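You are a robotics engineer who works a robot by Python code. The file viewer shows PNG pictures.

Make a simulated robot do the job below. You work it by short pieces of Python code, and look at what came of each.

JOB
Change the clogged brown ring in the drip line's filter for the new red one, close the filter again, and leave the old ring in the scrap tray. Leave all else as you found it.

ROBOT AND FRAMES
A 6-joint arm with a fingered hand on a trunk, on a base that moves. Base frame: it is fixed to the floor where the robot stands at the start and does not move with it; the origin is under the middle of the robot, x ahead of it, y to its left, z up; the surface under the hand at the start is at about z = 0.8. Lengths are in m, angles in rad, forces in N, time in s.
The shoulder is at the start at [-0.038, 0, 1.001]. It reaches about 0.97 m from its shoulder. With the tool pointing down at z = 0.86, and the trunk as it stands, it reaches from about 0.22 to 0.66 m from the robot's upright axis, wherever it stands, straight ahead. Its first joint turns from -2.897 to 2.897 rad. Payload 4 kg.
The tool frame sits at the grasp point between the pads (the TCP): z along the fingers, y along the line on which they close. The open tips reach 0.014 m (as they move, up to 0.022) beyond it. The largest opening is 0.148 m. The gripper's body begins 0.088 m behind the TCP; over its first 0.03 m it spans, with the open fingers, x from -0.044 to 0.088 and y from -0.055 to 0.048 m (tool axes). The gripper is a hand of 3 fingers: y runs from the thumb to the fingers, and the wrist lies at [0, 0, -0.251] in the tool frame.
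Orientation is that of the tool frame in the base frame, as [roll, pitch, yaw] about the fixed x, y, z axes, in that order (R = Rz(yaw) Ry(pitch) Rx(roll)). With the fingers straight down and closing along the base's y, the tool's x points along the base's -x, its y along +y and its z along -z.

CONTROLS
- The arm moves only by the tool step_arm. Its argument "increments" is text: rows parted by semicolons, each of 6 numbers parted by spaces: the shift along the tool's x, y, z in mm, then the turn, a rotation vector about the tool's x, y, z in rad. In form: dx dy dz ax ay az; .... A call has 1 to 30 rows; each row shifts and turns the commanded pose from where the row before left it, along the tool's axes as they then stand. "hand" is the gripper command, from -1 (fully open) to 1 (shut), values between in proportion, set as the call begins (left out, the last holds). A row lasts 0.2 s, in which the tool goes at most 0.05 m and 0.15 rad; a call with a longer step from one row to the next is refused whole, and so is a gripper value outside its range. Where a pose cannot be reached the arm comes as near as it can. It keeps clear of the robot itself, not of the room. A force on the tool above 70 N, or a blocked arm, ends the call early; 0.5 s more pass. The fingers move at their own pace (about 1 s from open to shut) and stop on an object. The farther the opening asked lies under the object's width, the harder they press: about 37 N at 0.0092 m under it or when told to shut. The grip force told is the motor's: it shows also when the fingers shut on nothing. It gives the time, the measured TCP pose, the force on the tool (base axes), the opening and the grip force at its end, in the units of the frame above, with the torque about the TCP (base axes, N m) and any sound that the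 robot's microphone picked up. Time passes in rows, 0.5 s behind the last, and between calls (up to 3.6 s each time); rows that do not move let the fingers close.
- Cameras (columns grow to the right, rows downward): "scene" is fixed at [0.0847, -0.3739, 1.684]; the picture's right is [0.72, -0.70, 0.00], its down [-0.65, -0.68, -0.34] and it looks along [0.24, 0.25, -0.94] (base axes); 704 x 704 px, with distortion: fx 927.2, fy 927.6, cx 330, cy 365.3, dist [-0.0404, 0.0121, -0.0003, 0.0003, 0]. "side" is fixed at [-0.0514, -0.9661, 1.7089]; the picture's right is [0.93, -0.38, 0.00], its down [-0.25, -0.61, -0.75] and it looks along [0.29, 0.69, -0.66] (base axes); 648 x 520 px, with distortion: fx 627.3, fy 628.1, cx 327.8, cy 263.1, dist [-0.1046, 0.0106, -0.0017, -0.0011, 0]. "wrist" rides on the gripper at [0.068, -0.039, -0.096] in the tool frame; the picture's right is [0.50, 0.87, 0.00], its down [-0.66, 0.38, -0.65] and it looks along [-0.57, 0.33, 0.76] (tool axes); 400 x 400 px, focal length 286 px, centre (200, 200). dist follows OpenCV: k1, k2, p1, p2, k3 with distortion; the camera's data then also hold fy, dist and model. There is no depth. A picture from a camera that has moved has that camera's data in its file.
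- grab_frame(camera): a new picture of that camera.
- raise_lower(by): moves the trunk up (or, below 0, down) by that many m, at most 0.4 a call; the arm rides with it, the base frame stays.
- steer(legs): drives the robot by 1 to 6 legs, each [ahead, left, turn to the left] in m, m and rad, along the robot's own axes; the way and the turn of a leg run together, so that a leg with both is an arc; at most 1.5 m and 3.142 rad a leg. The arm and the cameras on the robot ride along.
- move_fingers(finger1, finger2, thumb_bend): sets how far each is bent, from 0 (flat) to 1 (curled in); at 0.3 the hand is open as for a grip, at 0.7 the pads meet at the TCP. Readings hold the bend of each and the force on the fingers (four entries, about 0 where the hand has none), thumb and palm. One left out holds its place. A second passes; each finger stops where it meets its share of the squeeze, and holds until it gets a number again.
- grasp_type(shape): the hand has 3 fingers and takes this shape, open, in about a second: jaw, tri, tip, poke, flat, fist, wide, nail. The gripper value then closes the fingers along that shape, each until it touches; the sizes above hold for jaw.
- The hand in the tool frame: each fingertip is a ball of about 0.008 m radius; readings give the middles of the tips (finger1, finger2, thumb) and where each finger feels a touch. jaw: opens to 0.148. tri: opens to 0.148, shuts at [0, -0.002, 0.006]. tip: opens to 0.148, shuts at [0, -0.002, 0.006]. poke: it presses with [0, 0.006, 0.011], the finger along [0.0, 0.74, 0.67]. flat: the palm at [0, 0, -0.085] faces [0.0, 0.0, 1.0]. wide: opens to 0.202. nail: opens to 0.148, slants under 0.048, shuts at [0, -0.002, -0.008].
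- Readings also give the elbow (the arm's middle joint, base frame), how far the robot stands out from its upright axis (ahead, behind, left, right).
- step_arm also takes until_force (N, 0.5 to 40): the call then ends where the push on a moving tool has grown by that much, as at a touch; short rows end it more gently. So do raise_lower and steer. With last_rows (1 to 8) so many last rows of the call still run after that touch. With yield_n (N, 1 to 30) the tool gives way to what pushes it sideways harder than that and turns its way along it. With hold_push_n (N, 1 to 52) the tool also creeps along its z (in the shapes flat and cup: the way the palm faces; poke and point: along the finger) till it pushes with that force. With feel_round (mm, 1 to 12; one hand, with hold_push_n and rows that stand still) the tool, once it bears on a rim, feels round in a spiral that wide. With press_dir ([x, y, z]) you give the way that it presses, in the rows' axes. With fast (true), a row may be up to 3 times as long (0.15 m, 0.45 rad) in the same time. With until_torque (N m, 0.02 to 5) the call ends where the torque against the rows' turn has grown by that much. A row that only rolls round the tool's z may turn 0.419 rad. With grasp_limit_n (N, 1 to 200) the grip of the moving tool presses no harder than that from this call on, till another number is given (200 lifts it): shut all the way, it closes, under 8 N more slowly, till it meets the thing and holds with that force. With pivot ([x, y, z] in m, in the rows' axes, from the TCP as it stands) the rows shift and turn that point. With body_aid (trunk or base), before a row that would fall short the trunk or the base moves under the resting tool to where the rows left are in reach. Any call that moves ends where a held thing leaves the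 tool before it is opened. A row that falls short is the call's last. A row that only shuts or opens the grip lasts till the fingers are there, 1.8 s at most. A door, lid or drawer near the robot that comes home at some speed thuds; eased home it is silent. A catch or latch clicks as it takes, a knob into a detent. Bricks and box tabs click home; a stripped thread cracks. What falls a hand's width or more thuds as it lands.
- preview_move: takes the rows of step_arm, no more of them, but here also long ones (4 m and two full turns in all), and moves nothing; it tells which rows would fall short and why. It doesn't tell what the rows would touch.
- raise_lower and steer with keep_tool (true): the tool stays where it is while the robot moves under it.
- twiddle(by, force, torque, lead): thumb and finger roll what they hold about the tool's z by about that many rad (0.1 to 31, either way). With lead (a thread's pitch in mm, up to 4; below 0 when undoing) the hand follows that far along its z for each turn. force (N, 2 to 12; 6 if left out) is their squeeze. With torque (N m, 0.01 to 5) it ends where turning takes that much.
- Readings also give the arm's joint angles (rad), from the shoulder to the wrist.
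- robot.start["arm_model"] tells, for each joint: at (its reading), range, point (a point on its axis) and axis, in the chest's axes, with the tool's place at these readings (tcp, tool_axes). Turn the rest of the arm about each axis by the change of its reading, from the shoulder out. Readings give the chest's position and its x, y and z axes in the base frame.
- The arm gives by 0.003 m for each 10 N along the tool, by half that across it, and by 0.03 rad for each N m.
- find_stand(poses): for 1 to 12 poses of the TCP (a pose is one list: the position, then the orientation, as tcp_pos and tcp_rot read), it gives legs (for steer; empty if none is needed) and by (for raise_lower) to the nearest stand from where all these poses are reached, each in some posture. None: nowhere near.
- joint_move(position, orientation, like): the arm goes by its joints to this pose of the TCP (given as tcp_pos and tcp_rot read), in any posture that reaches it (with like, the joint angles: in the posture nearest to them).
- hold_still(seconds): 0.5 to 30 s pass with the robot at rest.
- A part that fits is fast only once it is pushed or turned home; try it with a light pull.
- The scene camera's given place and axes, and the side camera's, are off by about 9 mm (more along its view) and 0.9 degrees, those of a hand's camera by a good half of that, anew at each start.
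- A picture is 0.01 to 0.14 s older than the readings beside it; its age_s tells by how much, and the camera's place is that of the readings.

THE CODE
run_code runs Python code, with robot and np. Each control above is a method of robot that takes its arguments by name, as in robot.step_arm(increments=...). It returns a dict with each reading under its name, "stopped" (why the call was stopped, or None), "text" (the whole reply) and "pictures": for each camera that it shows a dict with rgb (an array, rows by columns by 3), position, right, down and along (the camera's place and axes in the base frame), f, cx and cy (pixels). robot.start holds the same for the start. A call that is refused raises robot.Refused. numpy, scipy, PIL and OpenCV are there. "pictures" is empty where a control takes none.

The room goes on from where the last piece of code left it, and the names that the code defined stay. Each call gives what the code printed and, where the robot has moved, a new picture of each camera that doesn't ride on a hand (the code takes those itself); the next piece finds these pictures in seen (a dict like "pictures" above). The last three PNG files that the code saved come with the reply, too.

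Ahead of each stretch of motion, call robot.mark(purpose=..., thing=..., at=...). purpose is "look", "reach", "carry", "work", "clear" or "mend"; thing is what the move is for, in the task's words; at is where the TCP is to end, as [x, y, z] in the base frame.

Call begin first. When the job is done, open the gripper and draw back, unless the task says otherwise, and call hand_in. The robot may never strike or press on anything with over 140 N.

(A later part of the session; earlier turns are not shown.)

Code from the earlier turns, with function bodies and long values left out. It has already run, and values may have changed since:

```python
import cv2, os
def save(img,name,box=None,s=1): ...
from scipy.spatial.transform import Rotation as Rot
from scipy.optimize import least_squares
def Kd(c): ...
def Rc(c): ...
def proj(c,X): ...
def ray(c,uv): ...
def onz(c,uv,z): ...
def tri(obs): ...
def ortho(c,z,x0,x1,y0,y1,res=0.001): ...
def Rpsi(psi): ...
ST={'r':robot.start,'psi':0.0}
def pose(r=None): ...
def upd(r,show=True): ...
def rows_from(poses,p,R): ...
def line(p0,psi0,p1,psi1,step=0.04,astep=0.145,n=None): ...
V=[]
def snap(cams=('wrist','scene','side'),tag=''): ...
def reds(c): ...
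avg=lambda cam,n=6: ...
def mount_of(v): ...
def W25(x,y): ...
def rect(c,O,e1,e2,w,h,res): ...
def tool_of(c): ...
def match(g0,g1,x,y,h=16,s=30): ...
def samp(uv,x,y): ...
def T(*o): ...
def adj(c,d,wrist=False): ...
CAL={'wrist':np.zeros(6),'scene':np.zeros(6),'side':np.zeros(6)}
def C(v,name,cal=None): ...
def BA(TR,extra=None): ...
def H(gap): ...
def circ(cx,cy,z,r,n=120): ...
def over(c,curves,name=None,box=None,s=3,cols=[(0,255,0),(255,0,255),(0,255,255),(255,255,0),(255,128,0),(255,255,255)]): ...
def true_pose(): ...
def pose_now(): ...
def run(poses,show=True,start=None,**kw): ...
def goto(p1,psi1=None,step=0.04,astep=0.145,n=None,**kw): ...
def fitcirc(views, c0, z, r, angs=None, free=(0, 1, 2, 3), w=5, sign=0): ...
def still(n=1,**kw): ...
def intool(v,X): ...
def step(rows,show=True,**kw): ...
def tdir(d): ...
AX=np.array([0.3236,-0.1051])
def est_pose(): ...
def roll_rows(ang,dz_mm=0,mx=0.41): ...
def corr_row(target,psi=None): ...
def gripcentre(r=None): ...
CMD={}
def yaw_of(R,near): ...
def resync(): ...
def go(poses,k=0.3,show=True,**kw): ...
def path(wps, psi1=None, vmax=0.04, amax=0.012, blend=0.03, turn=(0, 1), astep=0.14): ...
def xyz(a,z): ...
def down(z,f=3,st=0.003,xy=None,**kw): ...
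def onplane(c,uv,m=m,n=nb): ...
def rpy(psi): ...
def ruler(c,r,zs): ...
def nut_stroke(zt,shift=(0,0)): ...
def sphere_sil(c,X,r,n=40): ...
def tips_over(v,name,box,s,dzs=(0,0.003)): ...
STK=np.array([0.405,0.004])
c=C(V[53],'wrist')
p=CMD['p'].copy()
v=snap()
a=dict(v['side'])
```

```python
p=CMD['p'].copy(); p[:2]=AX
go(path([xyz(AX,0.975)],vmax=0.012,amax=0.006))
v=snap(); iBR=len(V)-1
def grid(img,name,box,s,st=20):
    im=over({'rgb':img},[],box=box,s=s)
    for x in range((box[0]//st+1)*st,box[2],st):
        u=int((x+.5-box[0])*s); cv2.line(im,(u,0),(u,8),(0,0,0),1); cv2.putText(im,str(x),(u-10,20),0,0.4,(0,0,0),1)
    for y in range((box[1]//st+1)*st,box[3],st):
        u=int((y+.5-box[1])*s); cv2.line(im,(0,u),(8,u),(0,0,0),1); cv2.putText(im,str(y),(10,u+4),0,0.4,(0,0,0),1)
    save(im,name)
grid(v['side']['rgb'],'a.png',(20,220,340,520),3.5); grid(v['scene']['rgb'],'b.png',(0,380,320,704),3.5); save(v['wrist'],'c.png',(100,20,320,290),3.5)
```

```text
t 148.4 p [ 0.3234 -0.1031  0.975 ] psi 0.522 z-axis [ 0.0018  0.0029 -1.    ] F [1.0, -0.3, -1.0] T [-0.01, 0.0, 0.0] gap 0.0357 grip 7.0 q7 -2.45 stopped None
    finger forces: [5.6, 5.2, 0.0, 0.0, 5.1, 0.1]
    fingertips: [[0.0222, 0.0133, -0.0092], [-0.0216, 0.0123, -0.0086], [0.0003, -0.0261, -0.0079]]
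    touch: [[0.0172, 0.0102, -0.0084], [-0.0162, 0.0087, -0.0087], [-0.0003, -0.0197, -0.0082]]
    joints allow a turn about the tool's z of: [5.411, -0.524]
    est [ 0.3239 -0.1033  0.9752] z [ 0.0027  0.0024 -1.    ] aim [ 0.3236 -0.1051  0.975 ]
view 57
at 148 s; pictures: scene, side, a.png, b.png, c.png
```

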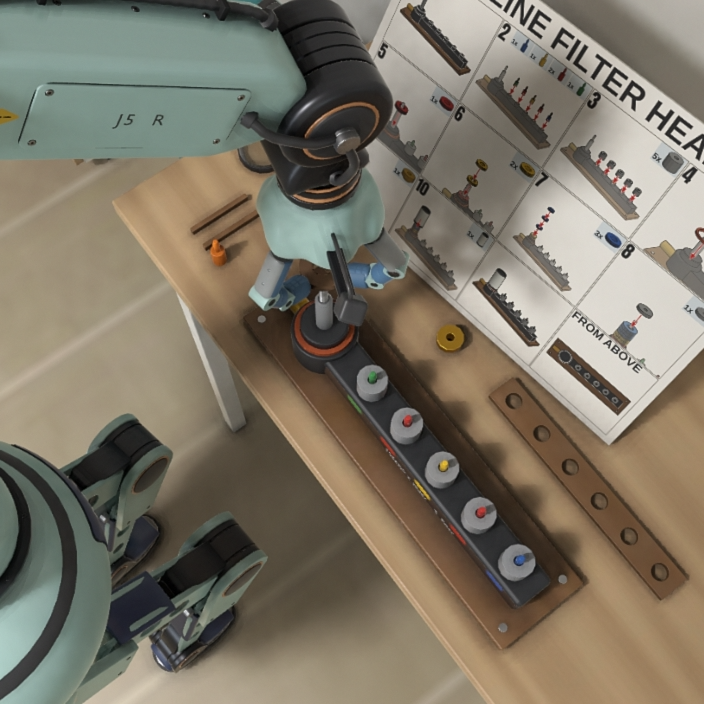

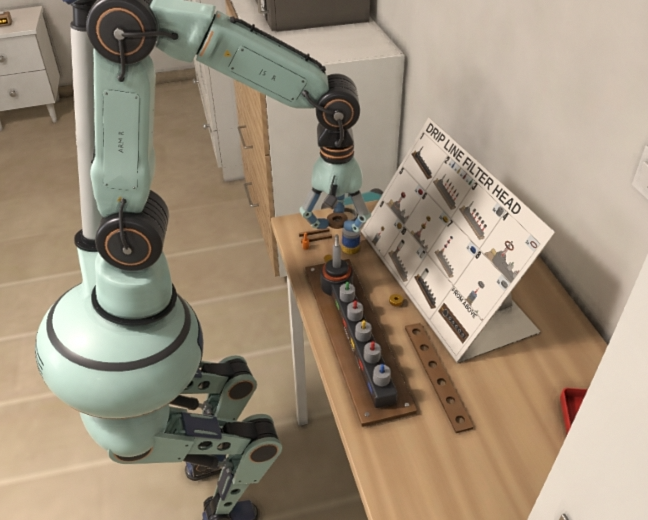

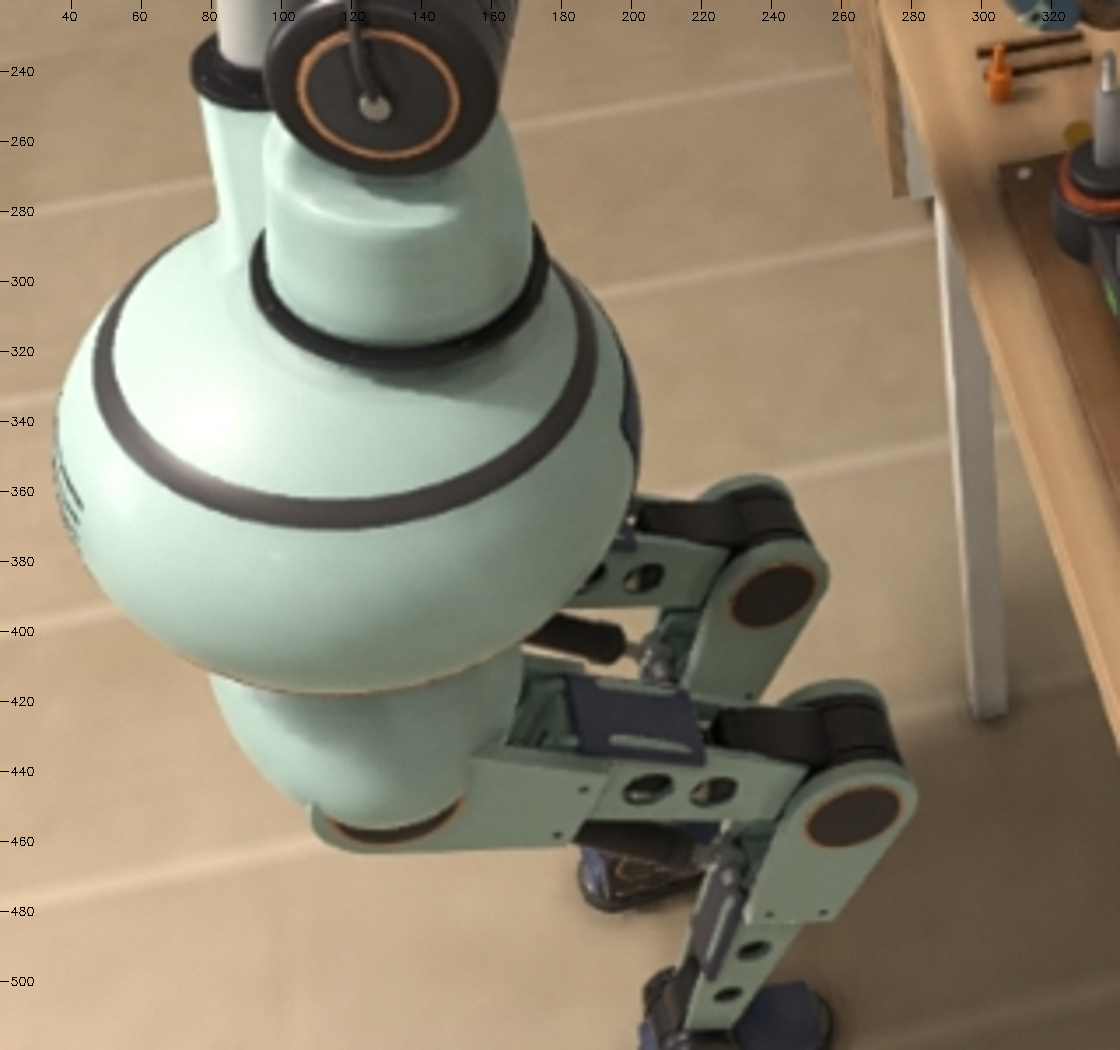

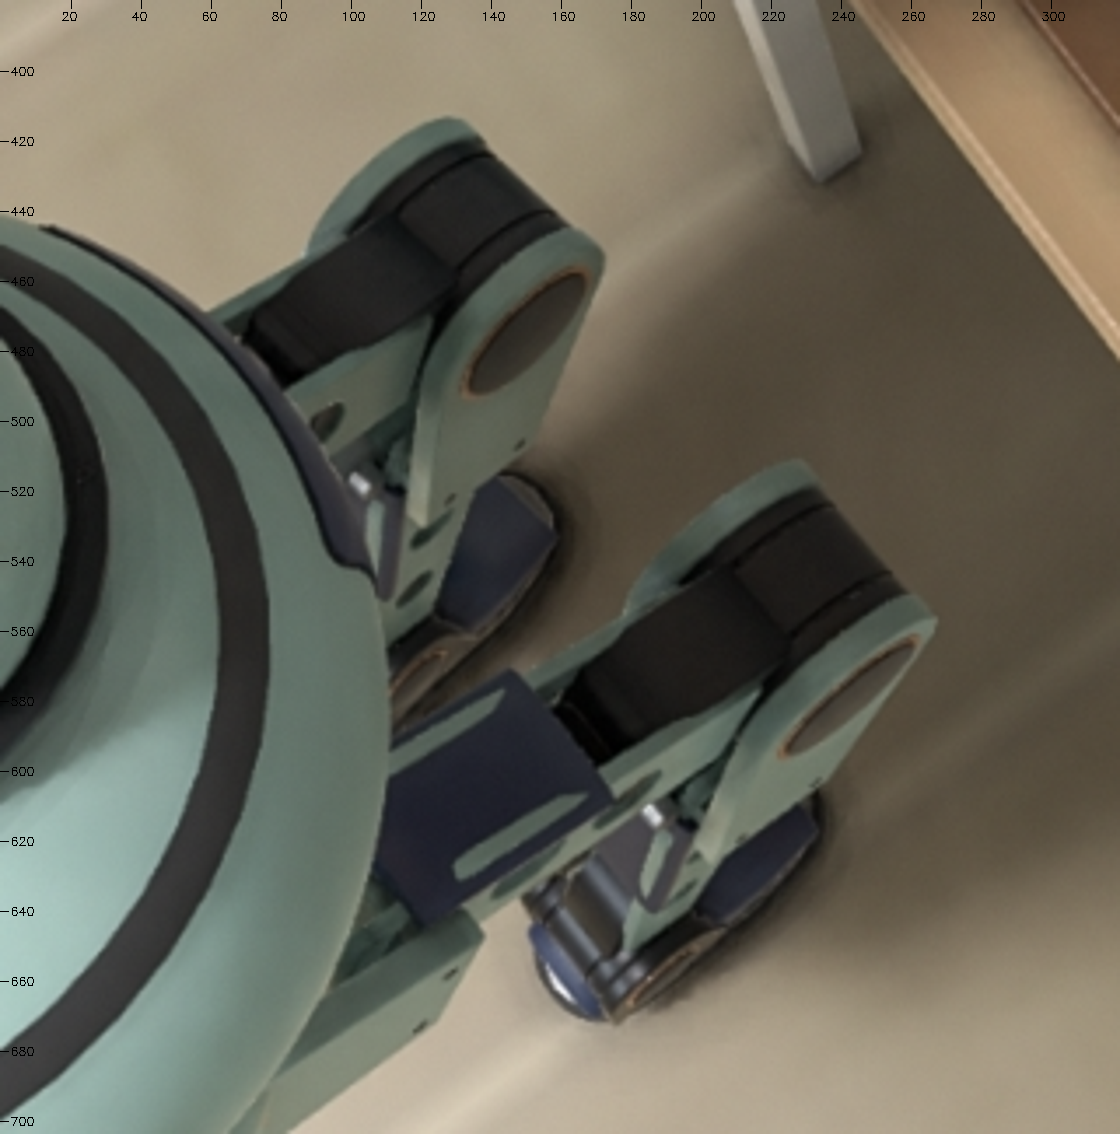

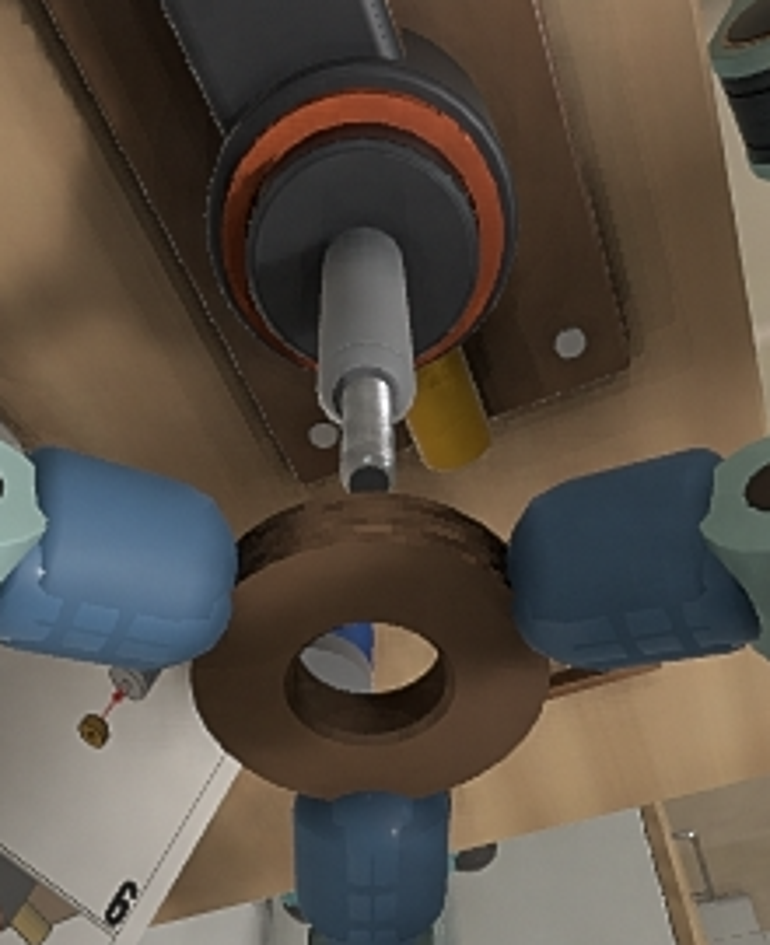

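```python
Sd=C(V[57],'side'); Sc=C(V[57],'scene')
sp=[(20+x/3.5,220+y/3.5) for x,y in [(53,440),(62,380),(100,305),(150,252),(200,222),(75,530),(120,610),(200,670),(340,695),(480,663),(560,612),(620,530),(640,440),(630,365),(590,295)]]
cp=[(x/3.5,380+y/3.5) for x,y in [(0,216),(130,265),(230,338),(375,580),(390,700),(385,810),(355,930),(300,1040),(240,1120)]]
Rch=np.array(ST['r']['chest axes']).T
def fb(x):
    c0=np.array([x[0],0,x[1]]); Sx=np.diag(1/np.array([x[2],x[3],x[4]]))@Rch.T; r=[]
    for cam,pts in((Sd,sp),(Sc,cp)):
        for uv in pts:
            o=Sx@(cam['position']-c0); d=Sx@ray(cam,uv); d/=np.linalg.norm(d); r.append(np.linalg.norm(np.cross(o,d))-1)
    return np.r_[r,(x[2]-x[3])*2]
s=least_squares(fb,[-0.08,0.75,0.18,0.18,0.14]); print('body centre x,z, radii',s.x,np.abs(s.fun).max())
print('knee R',tri([(Sd,(20+853/3.5,220+816/3.5)),(Sc,(850/3.5,380+697/3.5))]))
print('knee L',tri([(Sd,(20+772/3.5,220+597/3.5)),(Sc,(527/3.5,380+332/3.5))]))
print('table leg foot',onz(Sc,(822/3.5,380+180/3.5),0),onz(Sd,(20+980/3.5,220+718/3.5),0))
print('toe',onz(Sc,(815/3.5,380+810/3.5),0.03))
AM=robot.start['arm_model']
def fk(q,cp_,ca):
    pts=[np.array(p) for p in AM['point']]; ax=[np.array(a) for a in AM['axis']]; tcp=np.array(AM['tcp']); Rt=np.array(AM['tool_axes']).T
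    for i in range(7):
        if i==2: continue
        Ri=Rot.from_rotvec(ax[i]/np.linalg.norm(ax[i])*(q[i]-AM['at'][i])).as_matrix()
        for j in range(i+1,7): pts[j]=pts[i]+Ri@(pts[j]-pts[i]); ax[j]=Ri@ax[j]
        tcp=pts[i]+Ri@(tcp-pts[i]); Rt=Ri@Rt
    return [cp_+ca@p for p in pts],cp_+ca@tcp,ca@Rt
r=ST['r']; J,t,Rt=fk(r['joint angles'],np.array(r['chest position']),Rch); print(t,r['tcp_pos'],Rt[:,2],J[3],r['elbow'],J[5])
print(r['stands out'],r['trunk travel left (down, up)'])
over(Sd,[np.linspace(J[4],J[5],30),np.linspace(J[1],J[3],30),sphere_sil(Sd,J[5],0.04),sphere_sil(Sd,(J[4]+J[5])/2,0.04),sphere_sil(Sd,J[3],0.055)],'a.png',box=(60,0,400,280),s=3)
```

```text
body centre x,z, radii [-0.1253  0.7139  0.1708  0.1728  0.1305] 0.01837806555186583
knee R (array([ 0.1173, -0.147 ,  0.3569]), [array([-0.2,  0. ]), array([ 0.4, -0.2])])
knee L (array([0.1212, 0.0609, 0.3511]), [array([-0.2,  0. ]), array([ 0.3, -0.1])])
table leg foot [0.2995 0.1262 0.    ] [0.3036 0.1227 0.    ]
toe [ 0.0746 -0.1222  0.03  ]
[ 0.3248 -0.1038  0.975 ] [0.3234, -0.1031, 0.975] [ 0.0036  0.0022 -1.    ] [0.0273 0.0033 1.3716] [0.0293, 0.0011, 1.3711] [ 0.324  -0.1044  1.2257]
[0.378, 0.316, 0.347, 0.26] [-0.15, 0.167]
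at 148 s; pictures: a.png
```

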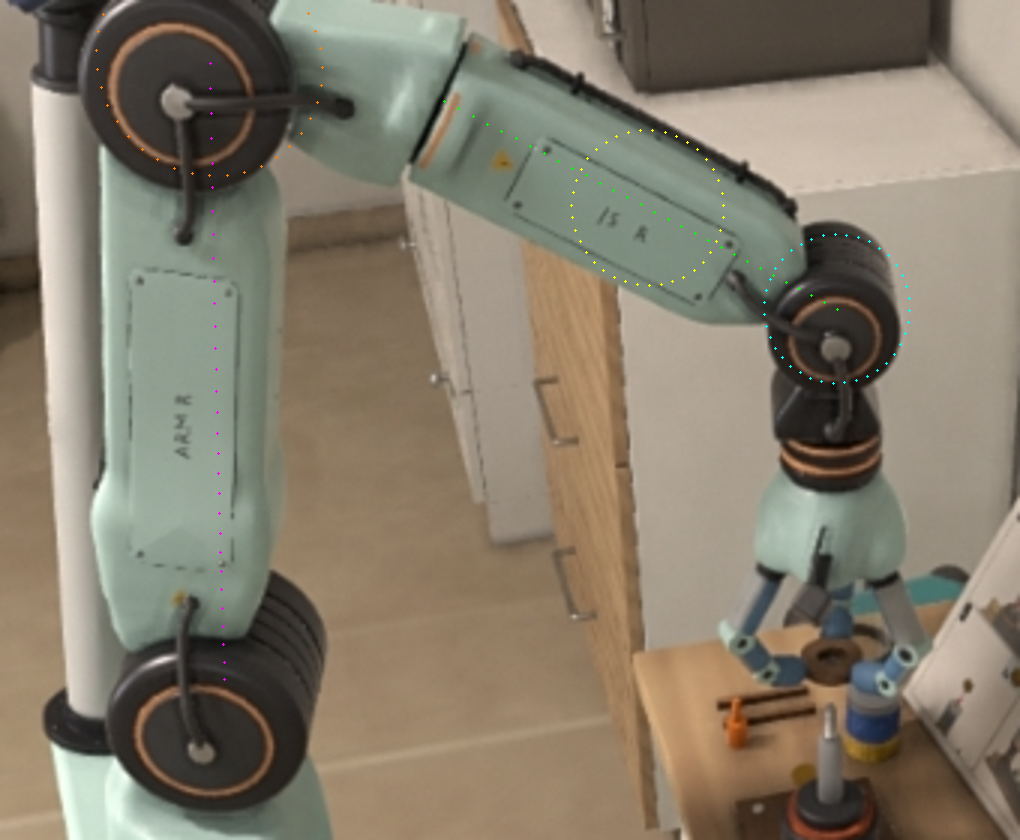

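```python
robot.mark(purpose='carry',thing='clogged brown ring',at=[0.605,-0.58,0.82])
r=upd(robot.raise_lower(by=0.13)); print(r['text'])
v=snap()
c1=C(V[1],'wrist'); c2=C(V[2],'wrist')
for uv in[(647,252),(528,518)]: d=ray(Sd,uv); print('side az',np.degrees(np.arctan2(d[1],d[0])),Sd['position'])
for cc,uvs in[(c1,[(260,770),(200,990),(297,775),(335,785)]),(c2,[(578,800),(612,800)])]:
    for uv in uvs: d=ray(cc,W25(*uv)); print('wrist az',np.degrees(np.arctan2(d[1],d[0])),cc['position'])
```

```text
t 150.5 p [ 0.3221 -0.1048  1.1044] psi 0.523 z-axis [ 0.0011 -0.0058 -1.    ] F [-0.3, 0.0, 0.3] T [0.01, 0.0, 0.04] gap 0.0357 grip 7.2 q7 -2.429 stopped None
    finger forces: [5.4, 5.1, 0.1, 0.1, 5.0, 0.0]
    fingertips: [[0.0222, 0.0133, -0.0092], [-0.0216, 0.0123, -0.0086], [0.0003, -0.0261, -0.0079]]
    touch: [[0.0171, 0.0096, -0.0091], [-0.016, 0.009, -0.0085], [0.0001, -0.0204, -0.0087]]
time_s: 150.5
tcp_pos: [0.3221, -0.1048, 1.1044]
tcp_rot: [-3.136, -0.002, -2.619]
wrist_force: [-0.3, 0.0, 0.3]
wrist_torque: [0.01, 0.0, 0.04]
finger_gap: 0.0357
grasp_force: 7.2
shape: nail
bend: [0.65, 0.66, 0.53]
finger forces: [5.4, 5.1, 0.1, 0.1, 5.0, 0.0]
fingertips: [[0.0222, 0.0133, -0.0092], [-0.0216, 0.0123, -0.0086], [0.0003, -0.0261, -0.0079]]
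touch: [[0.0171, 0.0096, -0.0091], [-0.016, 0.009, -0.0085], [0.0001, -0.0204, -0.0087]]
joint angles: [0.318, -0.098, 0.0, 2.091, 0.044, 1.026, -2.429]
elbow: [0.0256, -0.0006, 1.5027]
trunk travel left (down, up): [-0.28, 0.037]
robot x, y, heading: [0.0007, -0.0012, 0.003]
stands out: [0.376, 0.277, 0.347, 0.26]
chest position: [-0.055, 0.0002, 1.1318]
chest axes: [[0.9917, 0.0, -0.1283], [0.0, 1.0, -0.0001], [0.1283, 0.0001, 0.9917]]
view 58
side az 32.76974697165874 [-0.0551 -0.9686  1.7105]
side az 32.2792958778665 [-0.0551 -0.9686  1.7105]
wrist az -92.28612012545462 [ 0.298  -0.0357  1.1327]
wrist az -92.3921190651525 [ 0.298  -0.0357  1.1327]
wrist az -89.35103227518542 [ 0.298  -0.0357  1.1327]
wrist az -86.20740572781254 [ 0.298  -0.0357  1.1327]
wrist az -92.01310972371809 [ 0.332  -0.0324  1.1259]
wrist az -89.2592277573377 [ 0.332  -0.0324  1.1259]
at 150 s; pictures: scene, side
```

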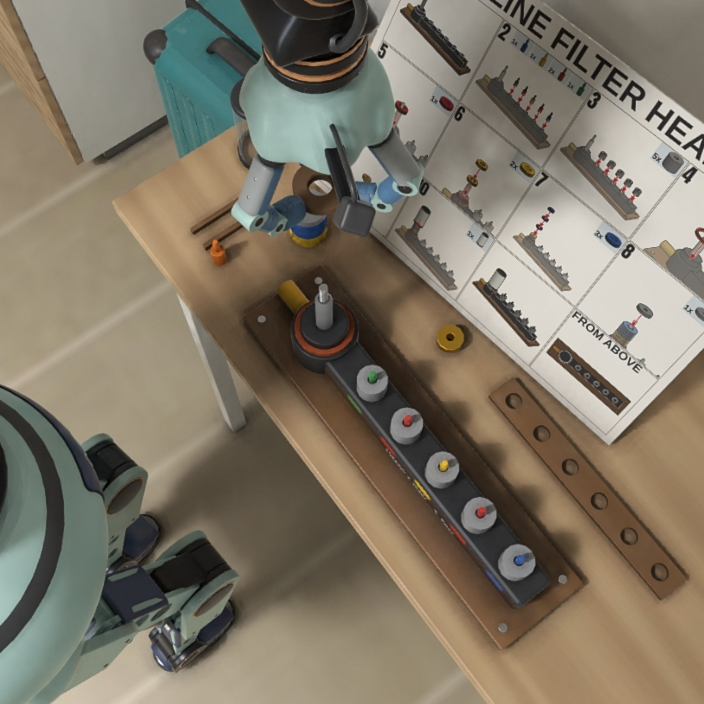

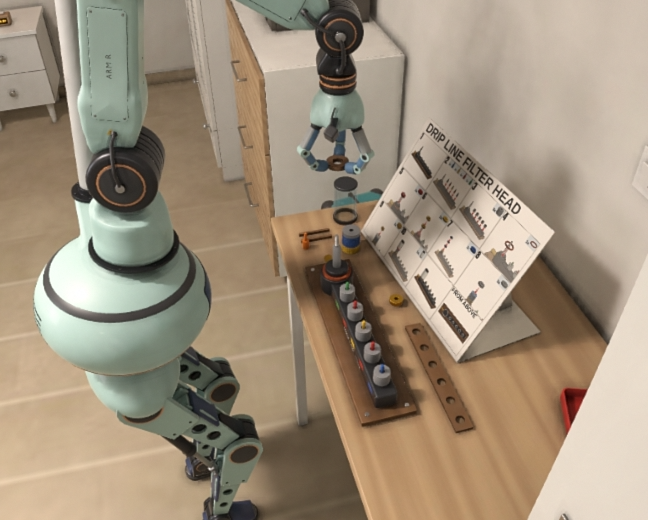

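```python
r=upd(robot.steer(legs=[[0.11,-0.15,0.0]])); print(r['robot x, y, heading'],r['chest position'],r['chest axes'],r['trunk travel left (down, up)'])
resync(); v=snap(); save(v['wrist'],'a.png',None,2)
```

```text
t 152.7 p [ 0.4338 -0.2517  1.1048] psi 0.524 z-axis [-0.0009 -0.0024 -1.    ] F [-0.2, -0.7, 0.3] T [0.03, -0.04, 0.0] gap 0.0357 grip 7.3 q7 -2.429 stopped None
    finger forces: [5.4, 5.1, 0.0, 0.0, 4.9, 0.1]
    fingertips: [[0.0222, 0.0133, -0.0092], [-0.0216, 0.0123, -0.0086], [0.0003, -0.0261, -0.0079]]
    touch: [[0.0166, 0.0097, -0.0095], [-0.0155, 0.009, -0.0084], [-0.0002, -0.0205, -0.008]]
[0.1032, -0.1482, 0.001] [0.0569, -0.1471, 1.1313] [[0.9916, 0.0017, -0.1297], [-0.0016, 1.0, 0.0004], [0.1297, -0.0002, 0.9916]] [-0.277, 0.039]
view 59
at 153 s; pictures: scene, side, a.png
```

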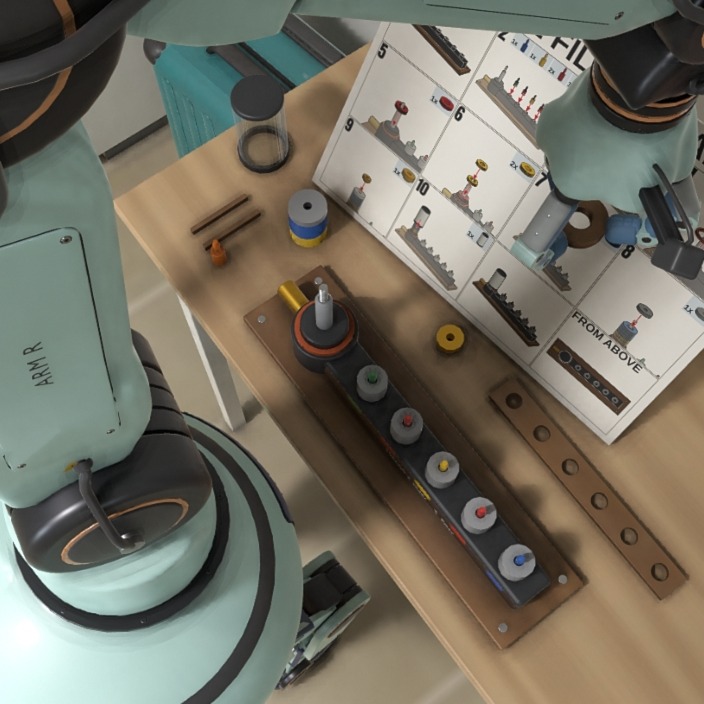

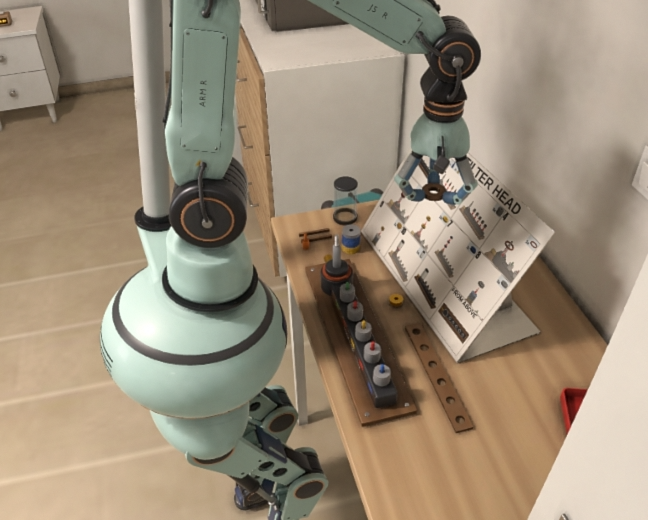

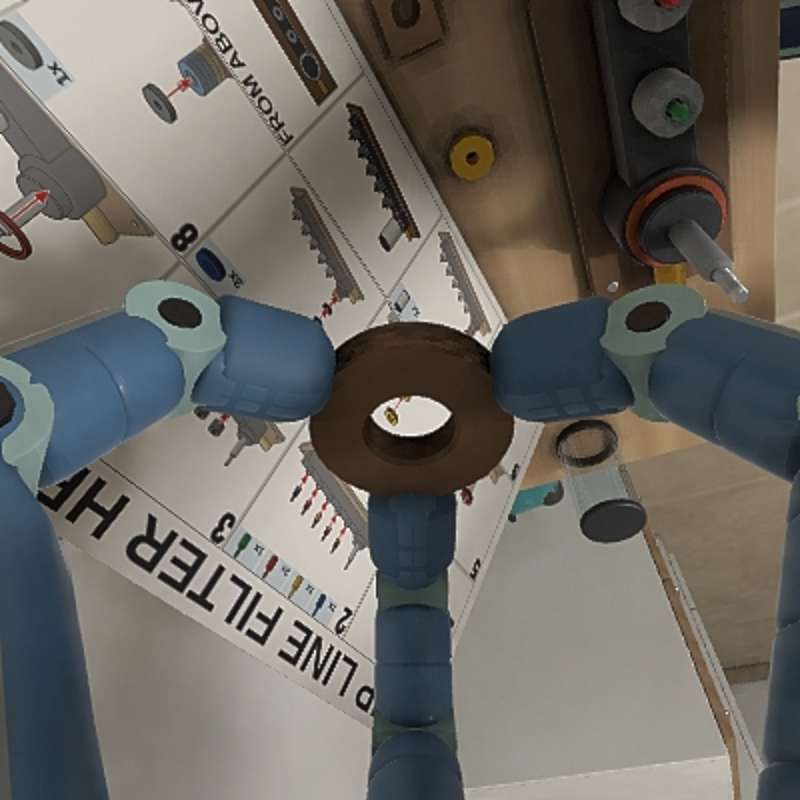

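```python
TRAY=np.array([0.607,-0.583])
ps=path([[0.47,-0.52,1.06],xyz(TRAY,0.98),xyz(TRAY,0.92)],psi1=0.40,blend=[0.08,0.04])
print(len(ps),robot.preview_move(increments='; '.join(rows_from(ps,CMD['p'],CMD['R'])))['text'])
```

```text
15 every row is in reach
fingertips at the last pose, as now bent (base frame): [[0.582, -0.58, 0.93], [0.622, -0.564, 0.93], [0.617, -0.607, 0.929]]
at 153 s; pictures: scene, side
```

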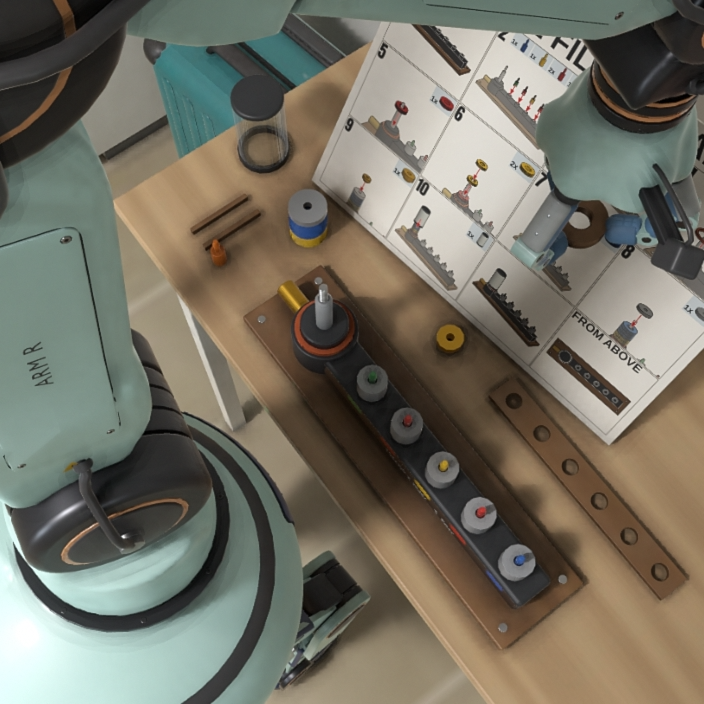

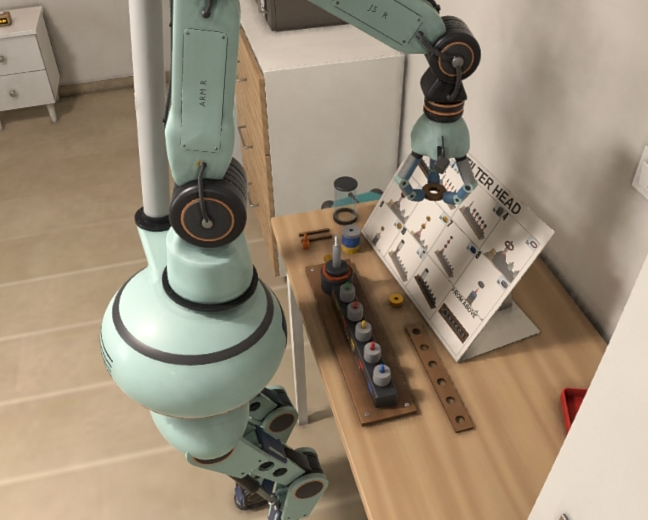

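```python
go(ps); v=snap(); save(v['wrist'],'a.png',None,2.5); iTR=len(V)-1
```

```text
t 156.2 p [ 0.6071 -0.5823  0.921 ] psi 0.402 z-axis [ 0.0025 -0.0007 -1.    ] F [0.1, 0.1, 0.0] T [0.0, -0.01, 0.01] gap 0.0356 grip 6.8 q7 -2.712 stopped None
    finger forces: [5.1, 4.7, 0.1, 0.0, 5.1, 0.0]
    fingertips: [[0.0222, 0.0133, -0.0092], [-0.0216, 0.0123, -0.0086], [0.0003, -0.0261, -0.0079]]
    touch: [[0.0164, 0.0099, -0.0088], [-0.0171, 0.0088, -0.0087], [0.0, -0.0195, -0.0086]]
    joints allow a turn about the tool's z of: [5.585, -0.175]
    est [ 0.6066 -0.5815  0.921 ] z [ 0.0035 -0.001  -1.    ] aim [ 0.607 -0.583  0.92 ]
view 60
at 156 s; pictures: scene, side, a.png
```

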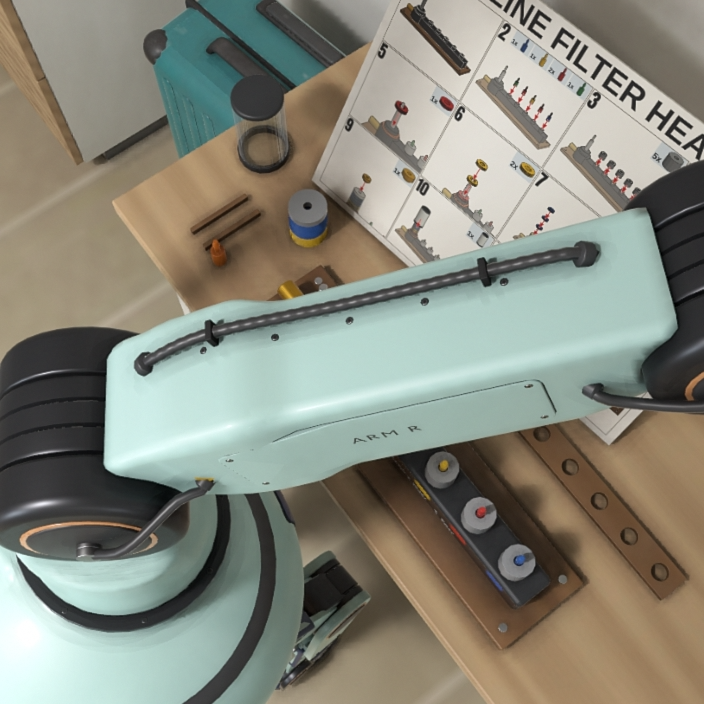

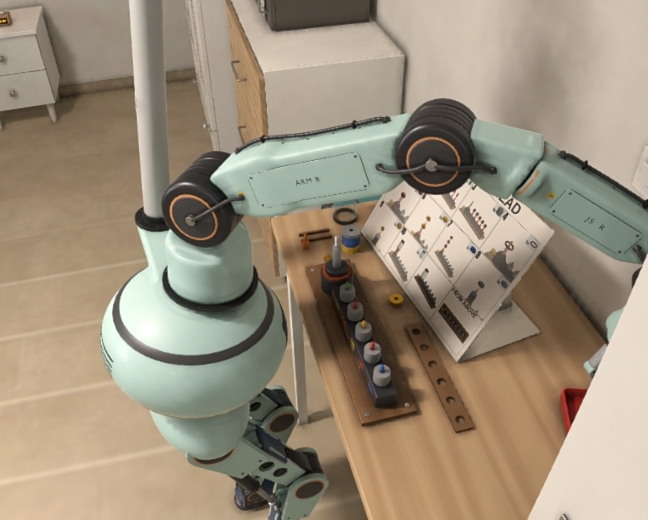

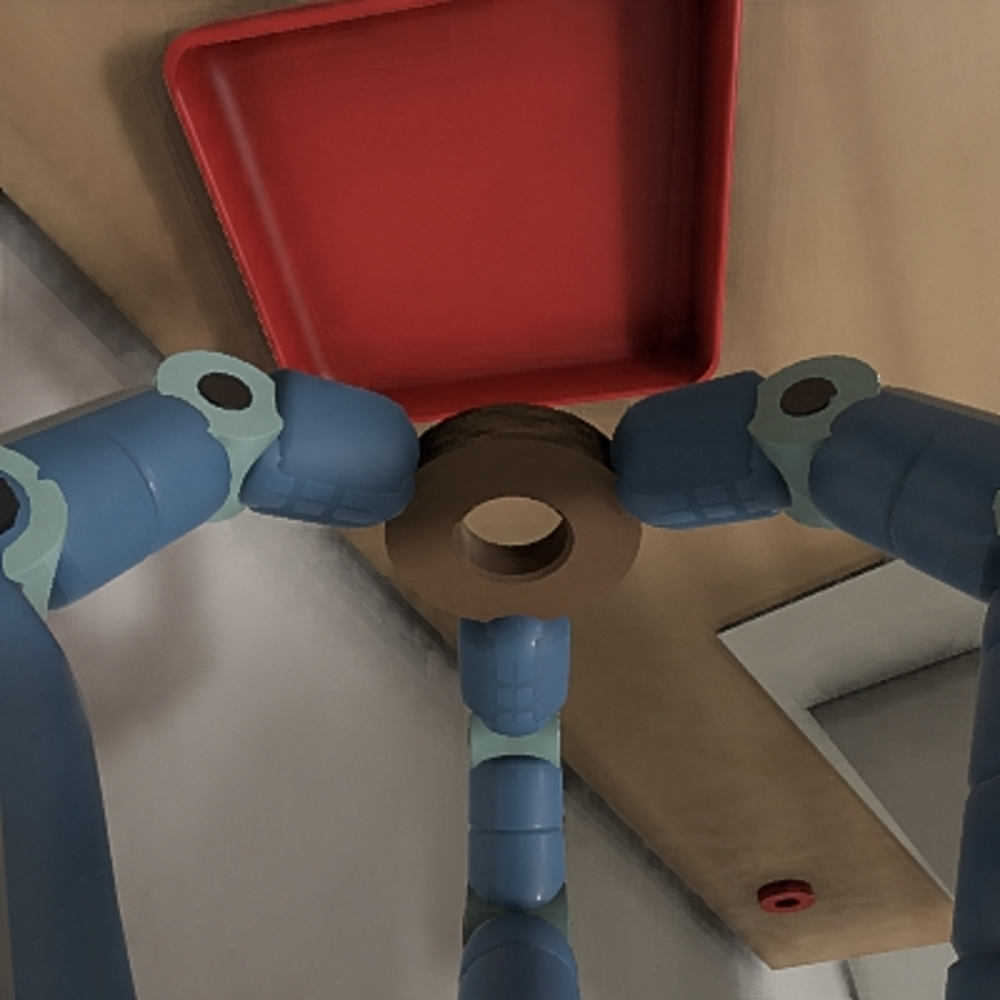

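```python
def W25(x,y): return (x/2.5-0.5,y/2.5-0.5)
c=C(V[iTR],'wrist'); c1=C(V[1],'wrist')
print(tri([(c,W25(716,376)),(c1,(160+713/7-.5,240+412/7-.5))]),tri([(c,W25(168,42)),(c1,(160+692/7-.5,240+668/7-.5))]))
for z in (0.82,0.824): print([onz(c,W25(*u),z) for u in[(720,378),(160,35),(742,0),(279,365),(405,0)]])
print('red',onz(c,W25(787,902),0.809),tri([(c,W25(787,902)),(C(V[23],'wrist'),W25(581,767)),(C(V[22],'wrist'),W25(448,871))]))
print('wall foot',onz(c,W25(770,968),0.8),onz(c,W25(565,760),0.8),onz(c,W25(0,190),0.8),'foot plate',onz(c,W25(717,632),0.802),'post',onz(c,W25(806,709),0.802))
```

```text
(array([ 0.578 , -0.512 ,  0.8211]), [array([-1.1,  1.5]), array([-0.7, -0.2])]) (array([ 0.6414, -0.6672,  0.8213]), [array([-2. ,  5.1]), array([-1.2, -0.4])])
[array([ 0.5761, -0.5106,  0.82  ]), array([ 0.6392, -0.6702,  0.82  ]), array([ 0.5299, -0.5969,  0.82  ]), array([ 0.6825, -0.5958,  0.82  ]), array([ 0.59  , -0.6417,  0.82  ])]
[array([ 0.5758, -0.5134,  0.824 ]), array([ 0.6376, -0.6696,  0.824 ]), array([ 0.5306, -0.5979,  0.824 ]), array([ 0.68  , -0.5968,  0.824 ]), array([ 0.5894, -0.6418,  0.824 ])]
red [ 0.7317 -0.0633  0.809 ] (array([ 0.7343, -0.0584,  0.8094]), [array([-0.3,  1.4]), array([-0.4, -0.6]), array([-0.2, -1.1])])
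wall foot [0.8118 0.1019 0.8   ] [ 0.7597 -0.3167  0.8   ] [ 0.7157 -0.677   0.8   ] foot plate [ 0.6381 -0.3735  0.802 ] post [ 0.6286 -0.2872  0.802 ]
at 156 s; pictures: none, as the robot has not moved
```

```python
TRAY=np.array([0.6085,-0.590])
go(path([xyz(TRAY,0.832)]),show=False)
r=down(0.8235,1.5,st=0.003)
robot.mark(purpose='clear',thing='clogged brown ring',at=xyz(TRAY,0.90))
step([[0]*6]*2,hand=H(0.048),show=True)
go(path([xyz(TRAY+[-0.005,0.008],0.90)]),show=False)
v=snap(); save(v['wrist'],'a.png',None,2.5)
```

```text
t 158.5 p [ 0.6092 -0.5913  0.8237] psi 0.402 z-axis [ 0.0025 -0.0007 -1.    ] F [0.0, 0.5, 0.8] T [0.01, 0.0, -0.01] gap 0.0356 grip 7.9 q7 -2.717 stopped None
    finger forces: [5.1, 4.7, 0.0, 0.0, 5.0, 0.1]
    fingertips: [[0.0222, 0.0133, -0.0092], [-0.0216, 0.0123, -0.0086], [0.0003, -0.0261, -0.0079]]
    touch: [[0.0152, 0.0101, -0.009], [-0.0166, 0.0092, -0.009], [0.0002, -0.0196, -0.0076]]
    joints allow a turn about the tool's z of: [5.585, -0.175]
    est [ 0.6092 -0.5913  0.8234] z [ 0.0023 -0.0002 -1.    ] aim [ 0.609  -0.5905  0.8235]
t 159.7 p [ 0.6091 -0.5912  0.8238] psi 0.402 z-axis [ 0.0025 -0.0007 -1.    ] F [-0.3, 0.0, 0.7] T [0.0, 0.0, 0.01] gap 0.0484 grip 0.1 q7 -2.717 stopped None
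    mean force: [-0.01, -0.08, 0.01]
    finger forces: [0.0, 0.1, 0.0, 0.1, 0.0, 0.0]
    fingertips: [[0.0277, 0.016, -0.0073], [-0.0287, 0.0162, -0.009], [-0.0001, -0.0323, -0.0081]]
    joints allow a turn about the tool's z of: [5.585, -0.175]
    cam-pose [ 0.6092 -0.5912  0.8231] z [ 0.0025  0.0001 -1.    ]
view 61
at 161 s; pictures: scene, side, a.png
```

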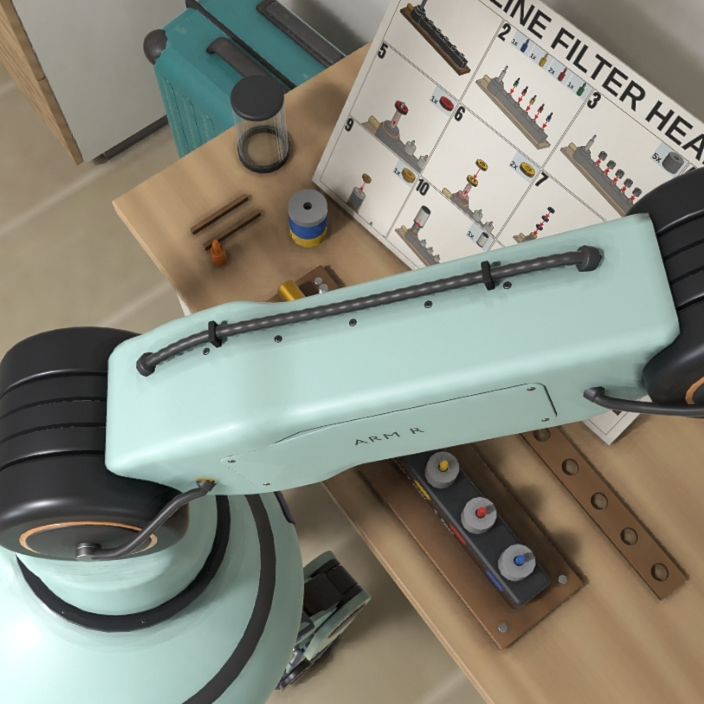

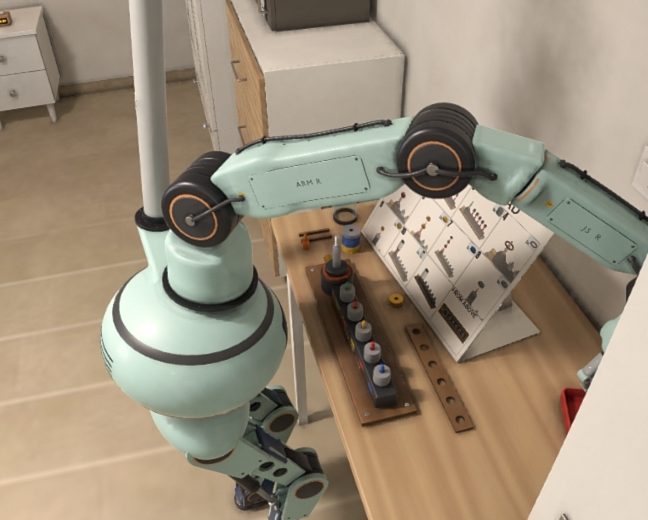

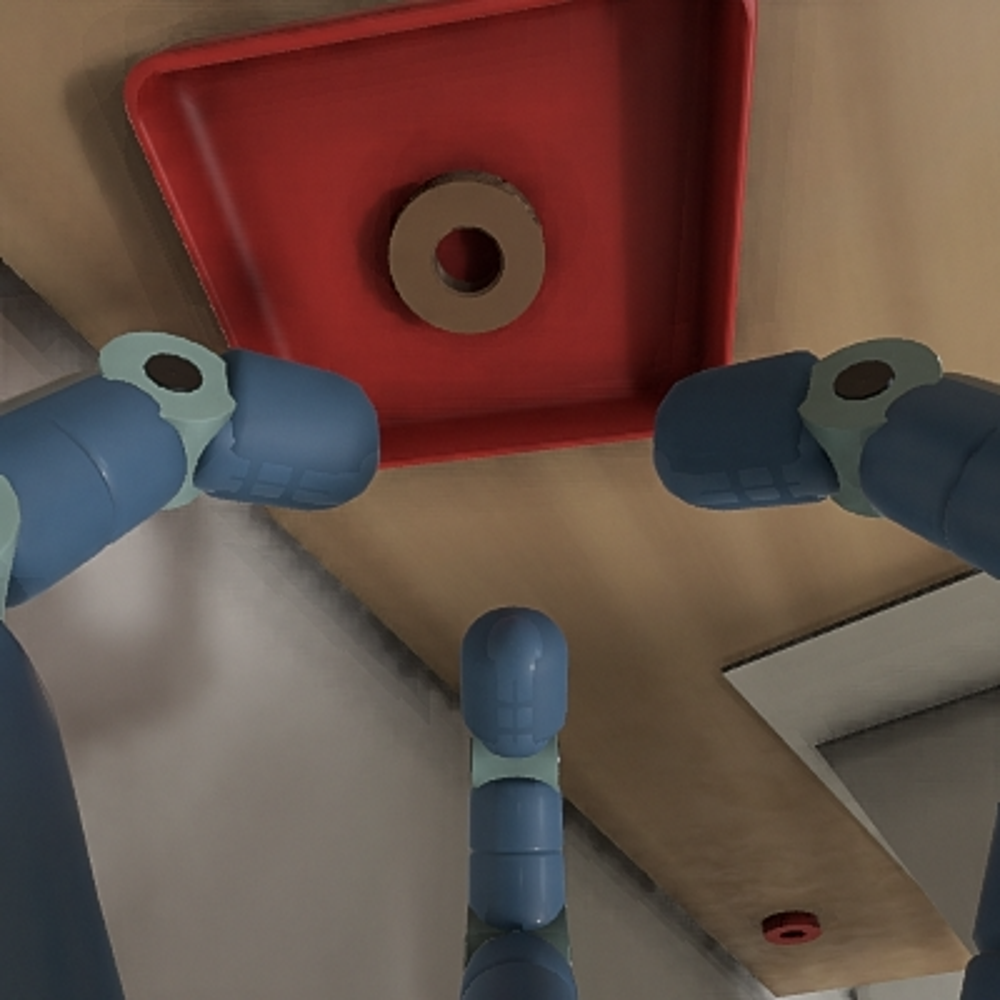

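```python
RED=np.array([0.733,-0.060])
def ik(p,R,q0=None):
    r=ST['r']; q=np.array(q0 if q0 is not None else r['joint angles'],float); cp_=np.array(r['chest position']); ca=np.array(r['chest axes']).T; idx=[0,1,3,4,5,6]
    def f(x):
        qq=q.copy(); qq[idx]=x; J,t,Rt=fk(qq,cp_,ca); return np.r_[t-p,0.2*Rot.from_matrix(Rt@R.T).as_rotvec()]
    s=least_squares(f,q[idx]); q[idx]=s.x; return q,fk(q,cp_,ca)[0],np.abs(s.fun).max()
edge=np.linspace([0.5884,0.035,1.077],[0.5945,-0.382,1.075],200)
def segd(a,b,P_):
    t=np.clip((P_-a)@(b-a)/((b-a)@(b-a)),0,1); return np.linalg.norm(a+t[:,None]*(b-a)-P_,axis=1).min()
ps=path([[0.60,-0.54,1.12],[0.69,-0.17,1.125],xyz(RED-[0.004,0],1.09),xyz(RED-[0.002,0],0.90)],blend=[0.08,0.05,0.05])
q=None
for p,R in ps+[(np.array(xyz(RED,z)),Rpsi(0.4)) for z in(0.85,0.815,0.80)]:
    q,J,e=ik(p,R,q); print(p,'q4 %.2f'%q[3],'fore %.3f'%segd(J[4],J[5],edge),'elbow %.3f'%segd(J[3],J[4],edge),'hand %.3f'%segd(J[5],p,edge),'%.4f'%e)
print(len(ps),robot.preview_move(increments='; '.join(rows_from(ps+[(np.array(xyz(RED,0.80)),Rpsi(0.4))],CMD['p'],CMD['R'])))['text'])
nw=np.array([0.9923,-0.1235,0]); print('wall switch',onplane(Sd,(640,175),np.array([0.795,-0.06,0.8]),nw))
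```

```text
[ 0.6032 -0.5794  0.9116] q4 0.95 fore 0.197 elbow 0.245 hand 0.198 0.0000
[ 0.6029 -0.5751  0.9345] q4 0.96 fore 0.208 elbow 0.259 hand 0.193 0.0000
[ 0.6023 -0.5686  0.9689] q4 0.97 fore 0.226 elbow 0.280 hand 0.187 0.0000
[ 0.6017 -0.5613  1.0071] q4 0.96 fore 0.248 elbow 0.302 hand 0.179 0.0000
[ 0.6012 -0.5539  1.0453] q4 0.93 fore 0.273 elbow 0.322 hand 0.172 0.0000
[ 0.6023 -0.5402  1.0814] q4 0.91 fore 0.295 elbow 0.342 hand 0.159 0.0000
[ 0.6073 -0.5132  1.1083] q4 0.93 fore 0.309 elbow 0.359 hand 0.136 0.0000
[ 0.6153 -0.4773  1.12  ] q4 0.99 fore 0.310 elbow 0.371 hand 0.107 0.0000
[ 0.6244 -0.4395  1.1214] q4 1.06 fore 0.304 elbow 0.377 hand 0.080 0.0000
[ 0.6336 -0.4017  1.1219] q4 1.11 fore 0.301 elbow 0.380 hand 0.064 0.0000
[ 0.6428 -0.364   1.1224] q4 1.15 fore 0.302 elbow 0.382 hand 0.068 0.0000
[ 0.652  -0.3262  1.1229] q4 1.17 fore 0.304 elbow 0.382 hand 0.075 0.0000
[ 0.6612 -0.2884  1.1234] q4 1.18 fore 0.306 elbow 0.381 hand 0.083 0.0000
[ 0.6704 -0.2506  1.1239] q4 1.17 fore 0.309 elbow 0.378 hand 0.092 0.0000
[ 0.6796 -0.2128  1.1243] q4 1.15 fore 0.311 elbow 0.374 hand 0.100 0.0000
[ 0.6897 -0.1754  1.1219] q4 1.11 fore 0.310 elbow 0.366 hand 0.108 0.0000
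[ 0.7011 -0.139   1.1147] q4 1.06 fore 0.305 elbow 0.354 hand 0.117 0.0000
[ 0.7135 -0.1037  1.1038] q4 1.00 fore 0.295 elbow 0.337 hand 0.126 0.0000
[ 0.7245 -0.0731  1.0835] q4 0.95 fore 0.278 elbow 0.316 hand 0.135 0.0000
[ 0.7293 -0.0603  1.0478] q4 0.98 fore 0.250 elbow 0.294 hand 0.140 0.0000
[ 0.7299 -0.06    1.0089] q4 1.04 fore 0.220 elbow 0.274 hand 0.140 0.0000
[ 0.7303 -0.06    0.97  ] q4 1.08 fore 0.189 elbow 0.251 hand 0.140 0.0000
[ 0.7306 -0.06    0.935 ] q4 1.11 fore 0.163 elbow 0.229 hand 0.141 0.0000
[ 0.7309 -0.06    0.9117] q4 1.12 fore 0.146 elbow 0.213 hand 0.141 0.0000
[ 0.731 -0.06   0.9  ] q4 1.12 fore 0.137 elbow 0.205 hand 0.141 0.0000
[ 0.733 -0.06   0.85 ] q4 1.11 fore 0.103 elbow 0.167 hand 0.143 0.0000
[ 0.733 -0.06   0.815] q4 1.09 fore 0.080 elbow 0.140 hand 0.144 0.0000
[ 0.733 -0.06   0.8  ] q4 1.08 fore 0.070 elbow 0.128 hand 0.146 0.0000
25 every row is in reach
fingertips at the last pose, as now bent (base frame): [[0.701, -0.057, 0.808], [0.753, -0.035, 0.808], [0.745, -0.09, 0.808]]
wall switch [ 0.7554 -0.378   1.1456]
at 161 s; pictures: scene, side
```

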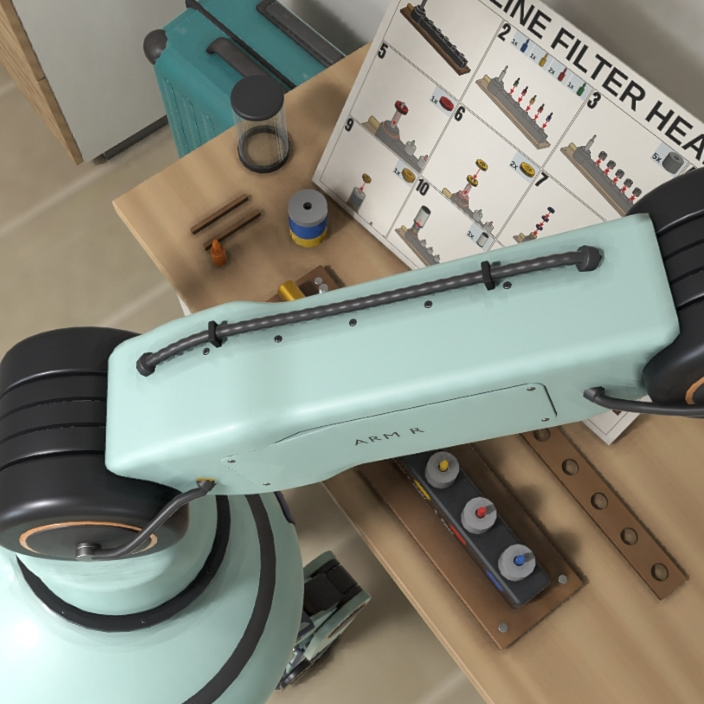

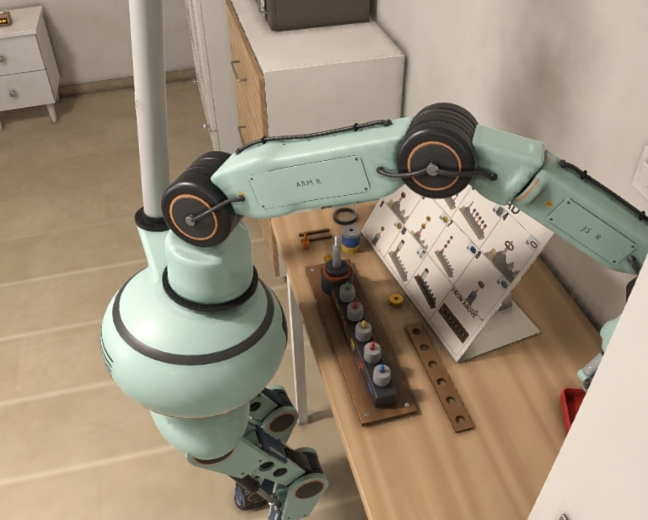

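```python
robot.mark(purpose='reach',thing='new red ring',at=xyz(RED,0.801))
ps=path([[0.60,-0.54,1.125],[0.68,-0.17,1.13],xyz(RED-[0.014,0],1.09),xyz(RED-[0.01,0],0.875)],blend=[0.08,0.05,0.05])
go(ps); v=snap(); save(v['wrist'],'a.png',None,2.5); iRED=len(V)-1
```

```text
t 166.7 p [ 0.7238 -0.0601  0.8764] psi 0.400 z-axis [-0.0012 -0.0022 -1.    ] F [0.4, 0.1, -0.2] T [-0.03, 0.04, 0.05] gap 0.0487 grip 0.0 q7 -1.822 stopped None
    finger forces: [0.0, 0.0, 0.0, 0.0, 0.0, 0.1]
    fingertips: [[0.0277, 0.016, -0.0073], [-0.0287, 0.0162, -0.009], [-0.0001, -0.0323, -0.0081]]
    joints allow a turn about the tool's z of: [4.712, -1.047]
    est [ 0.7239 -0.0604  0.8762] z [-0.001  -0.0024 -1.    ] aim [ 0.723 -0.06   0.875]
view 62
at 167 s; pictures: scene, side, a.png
```

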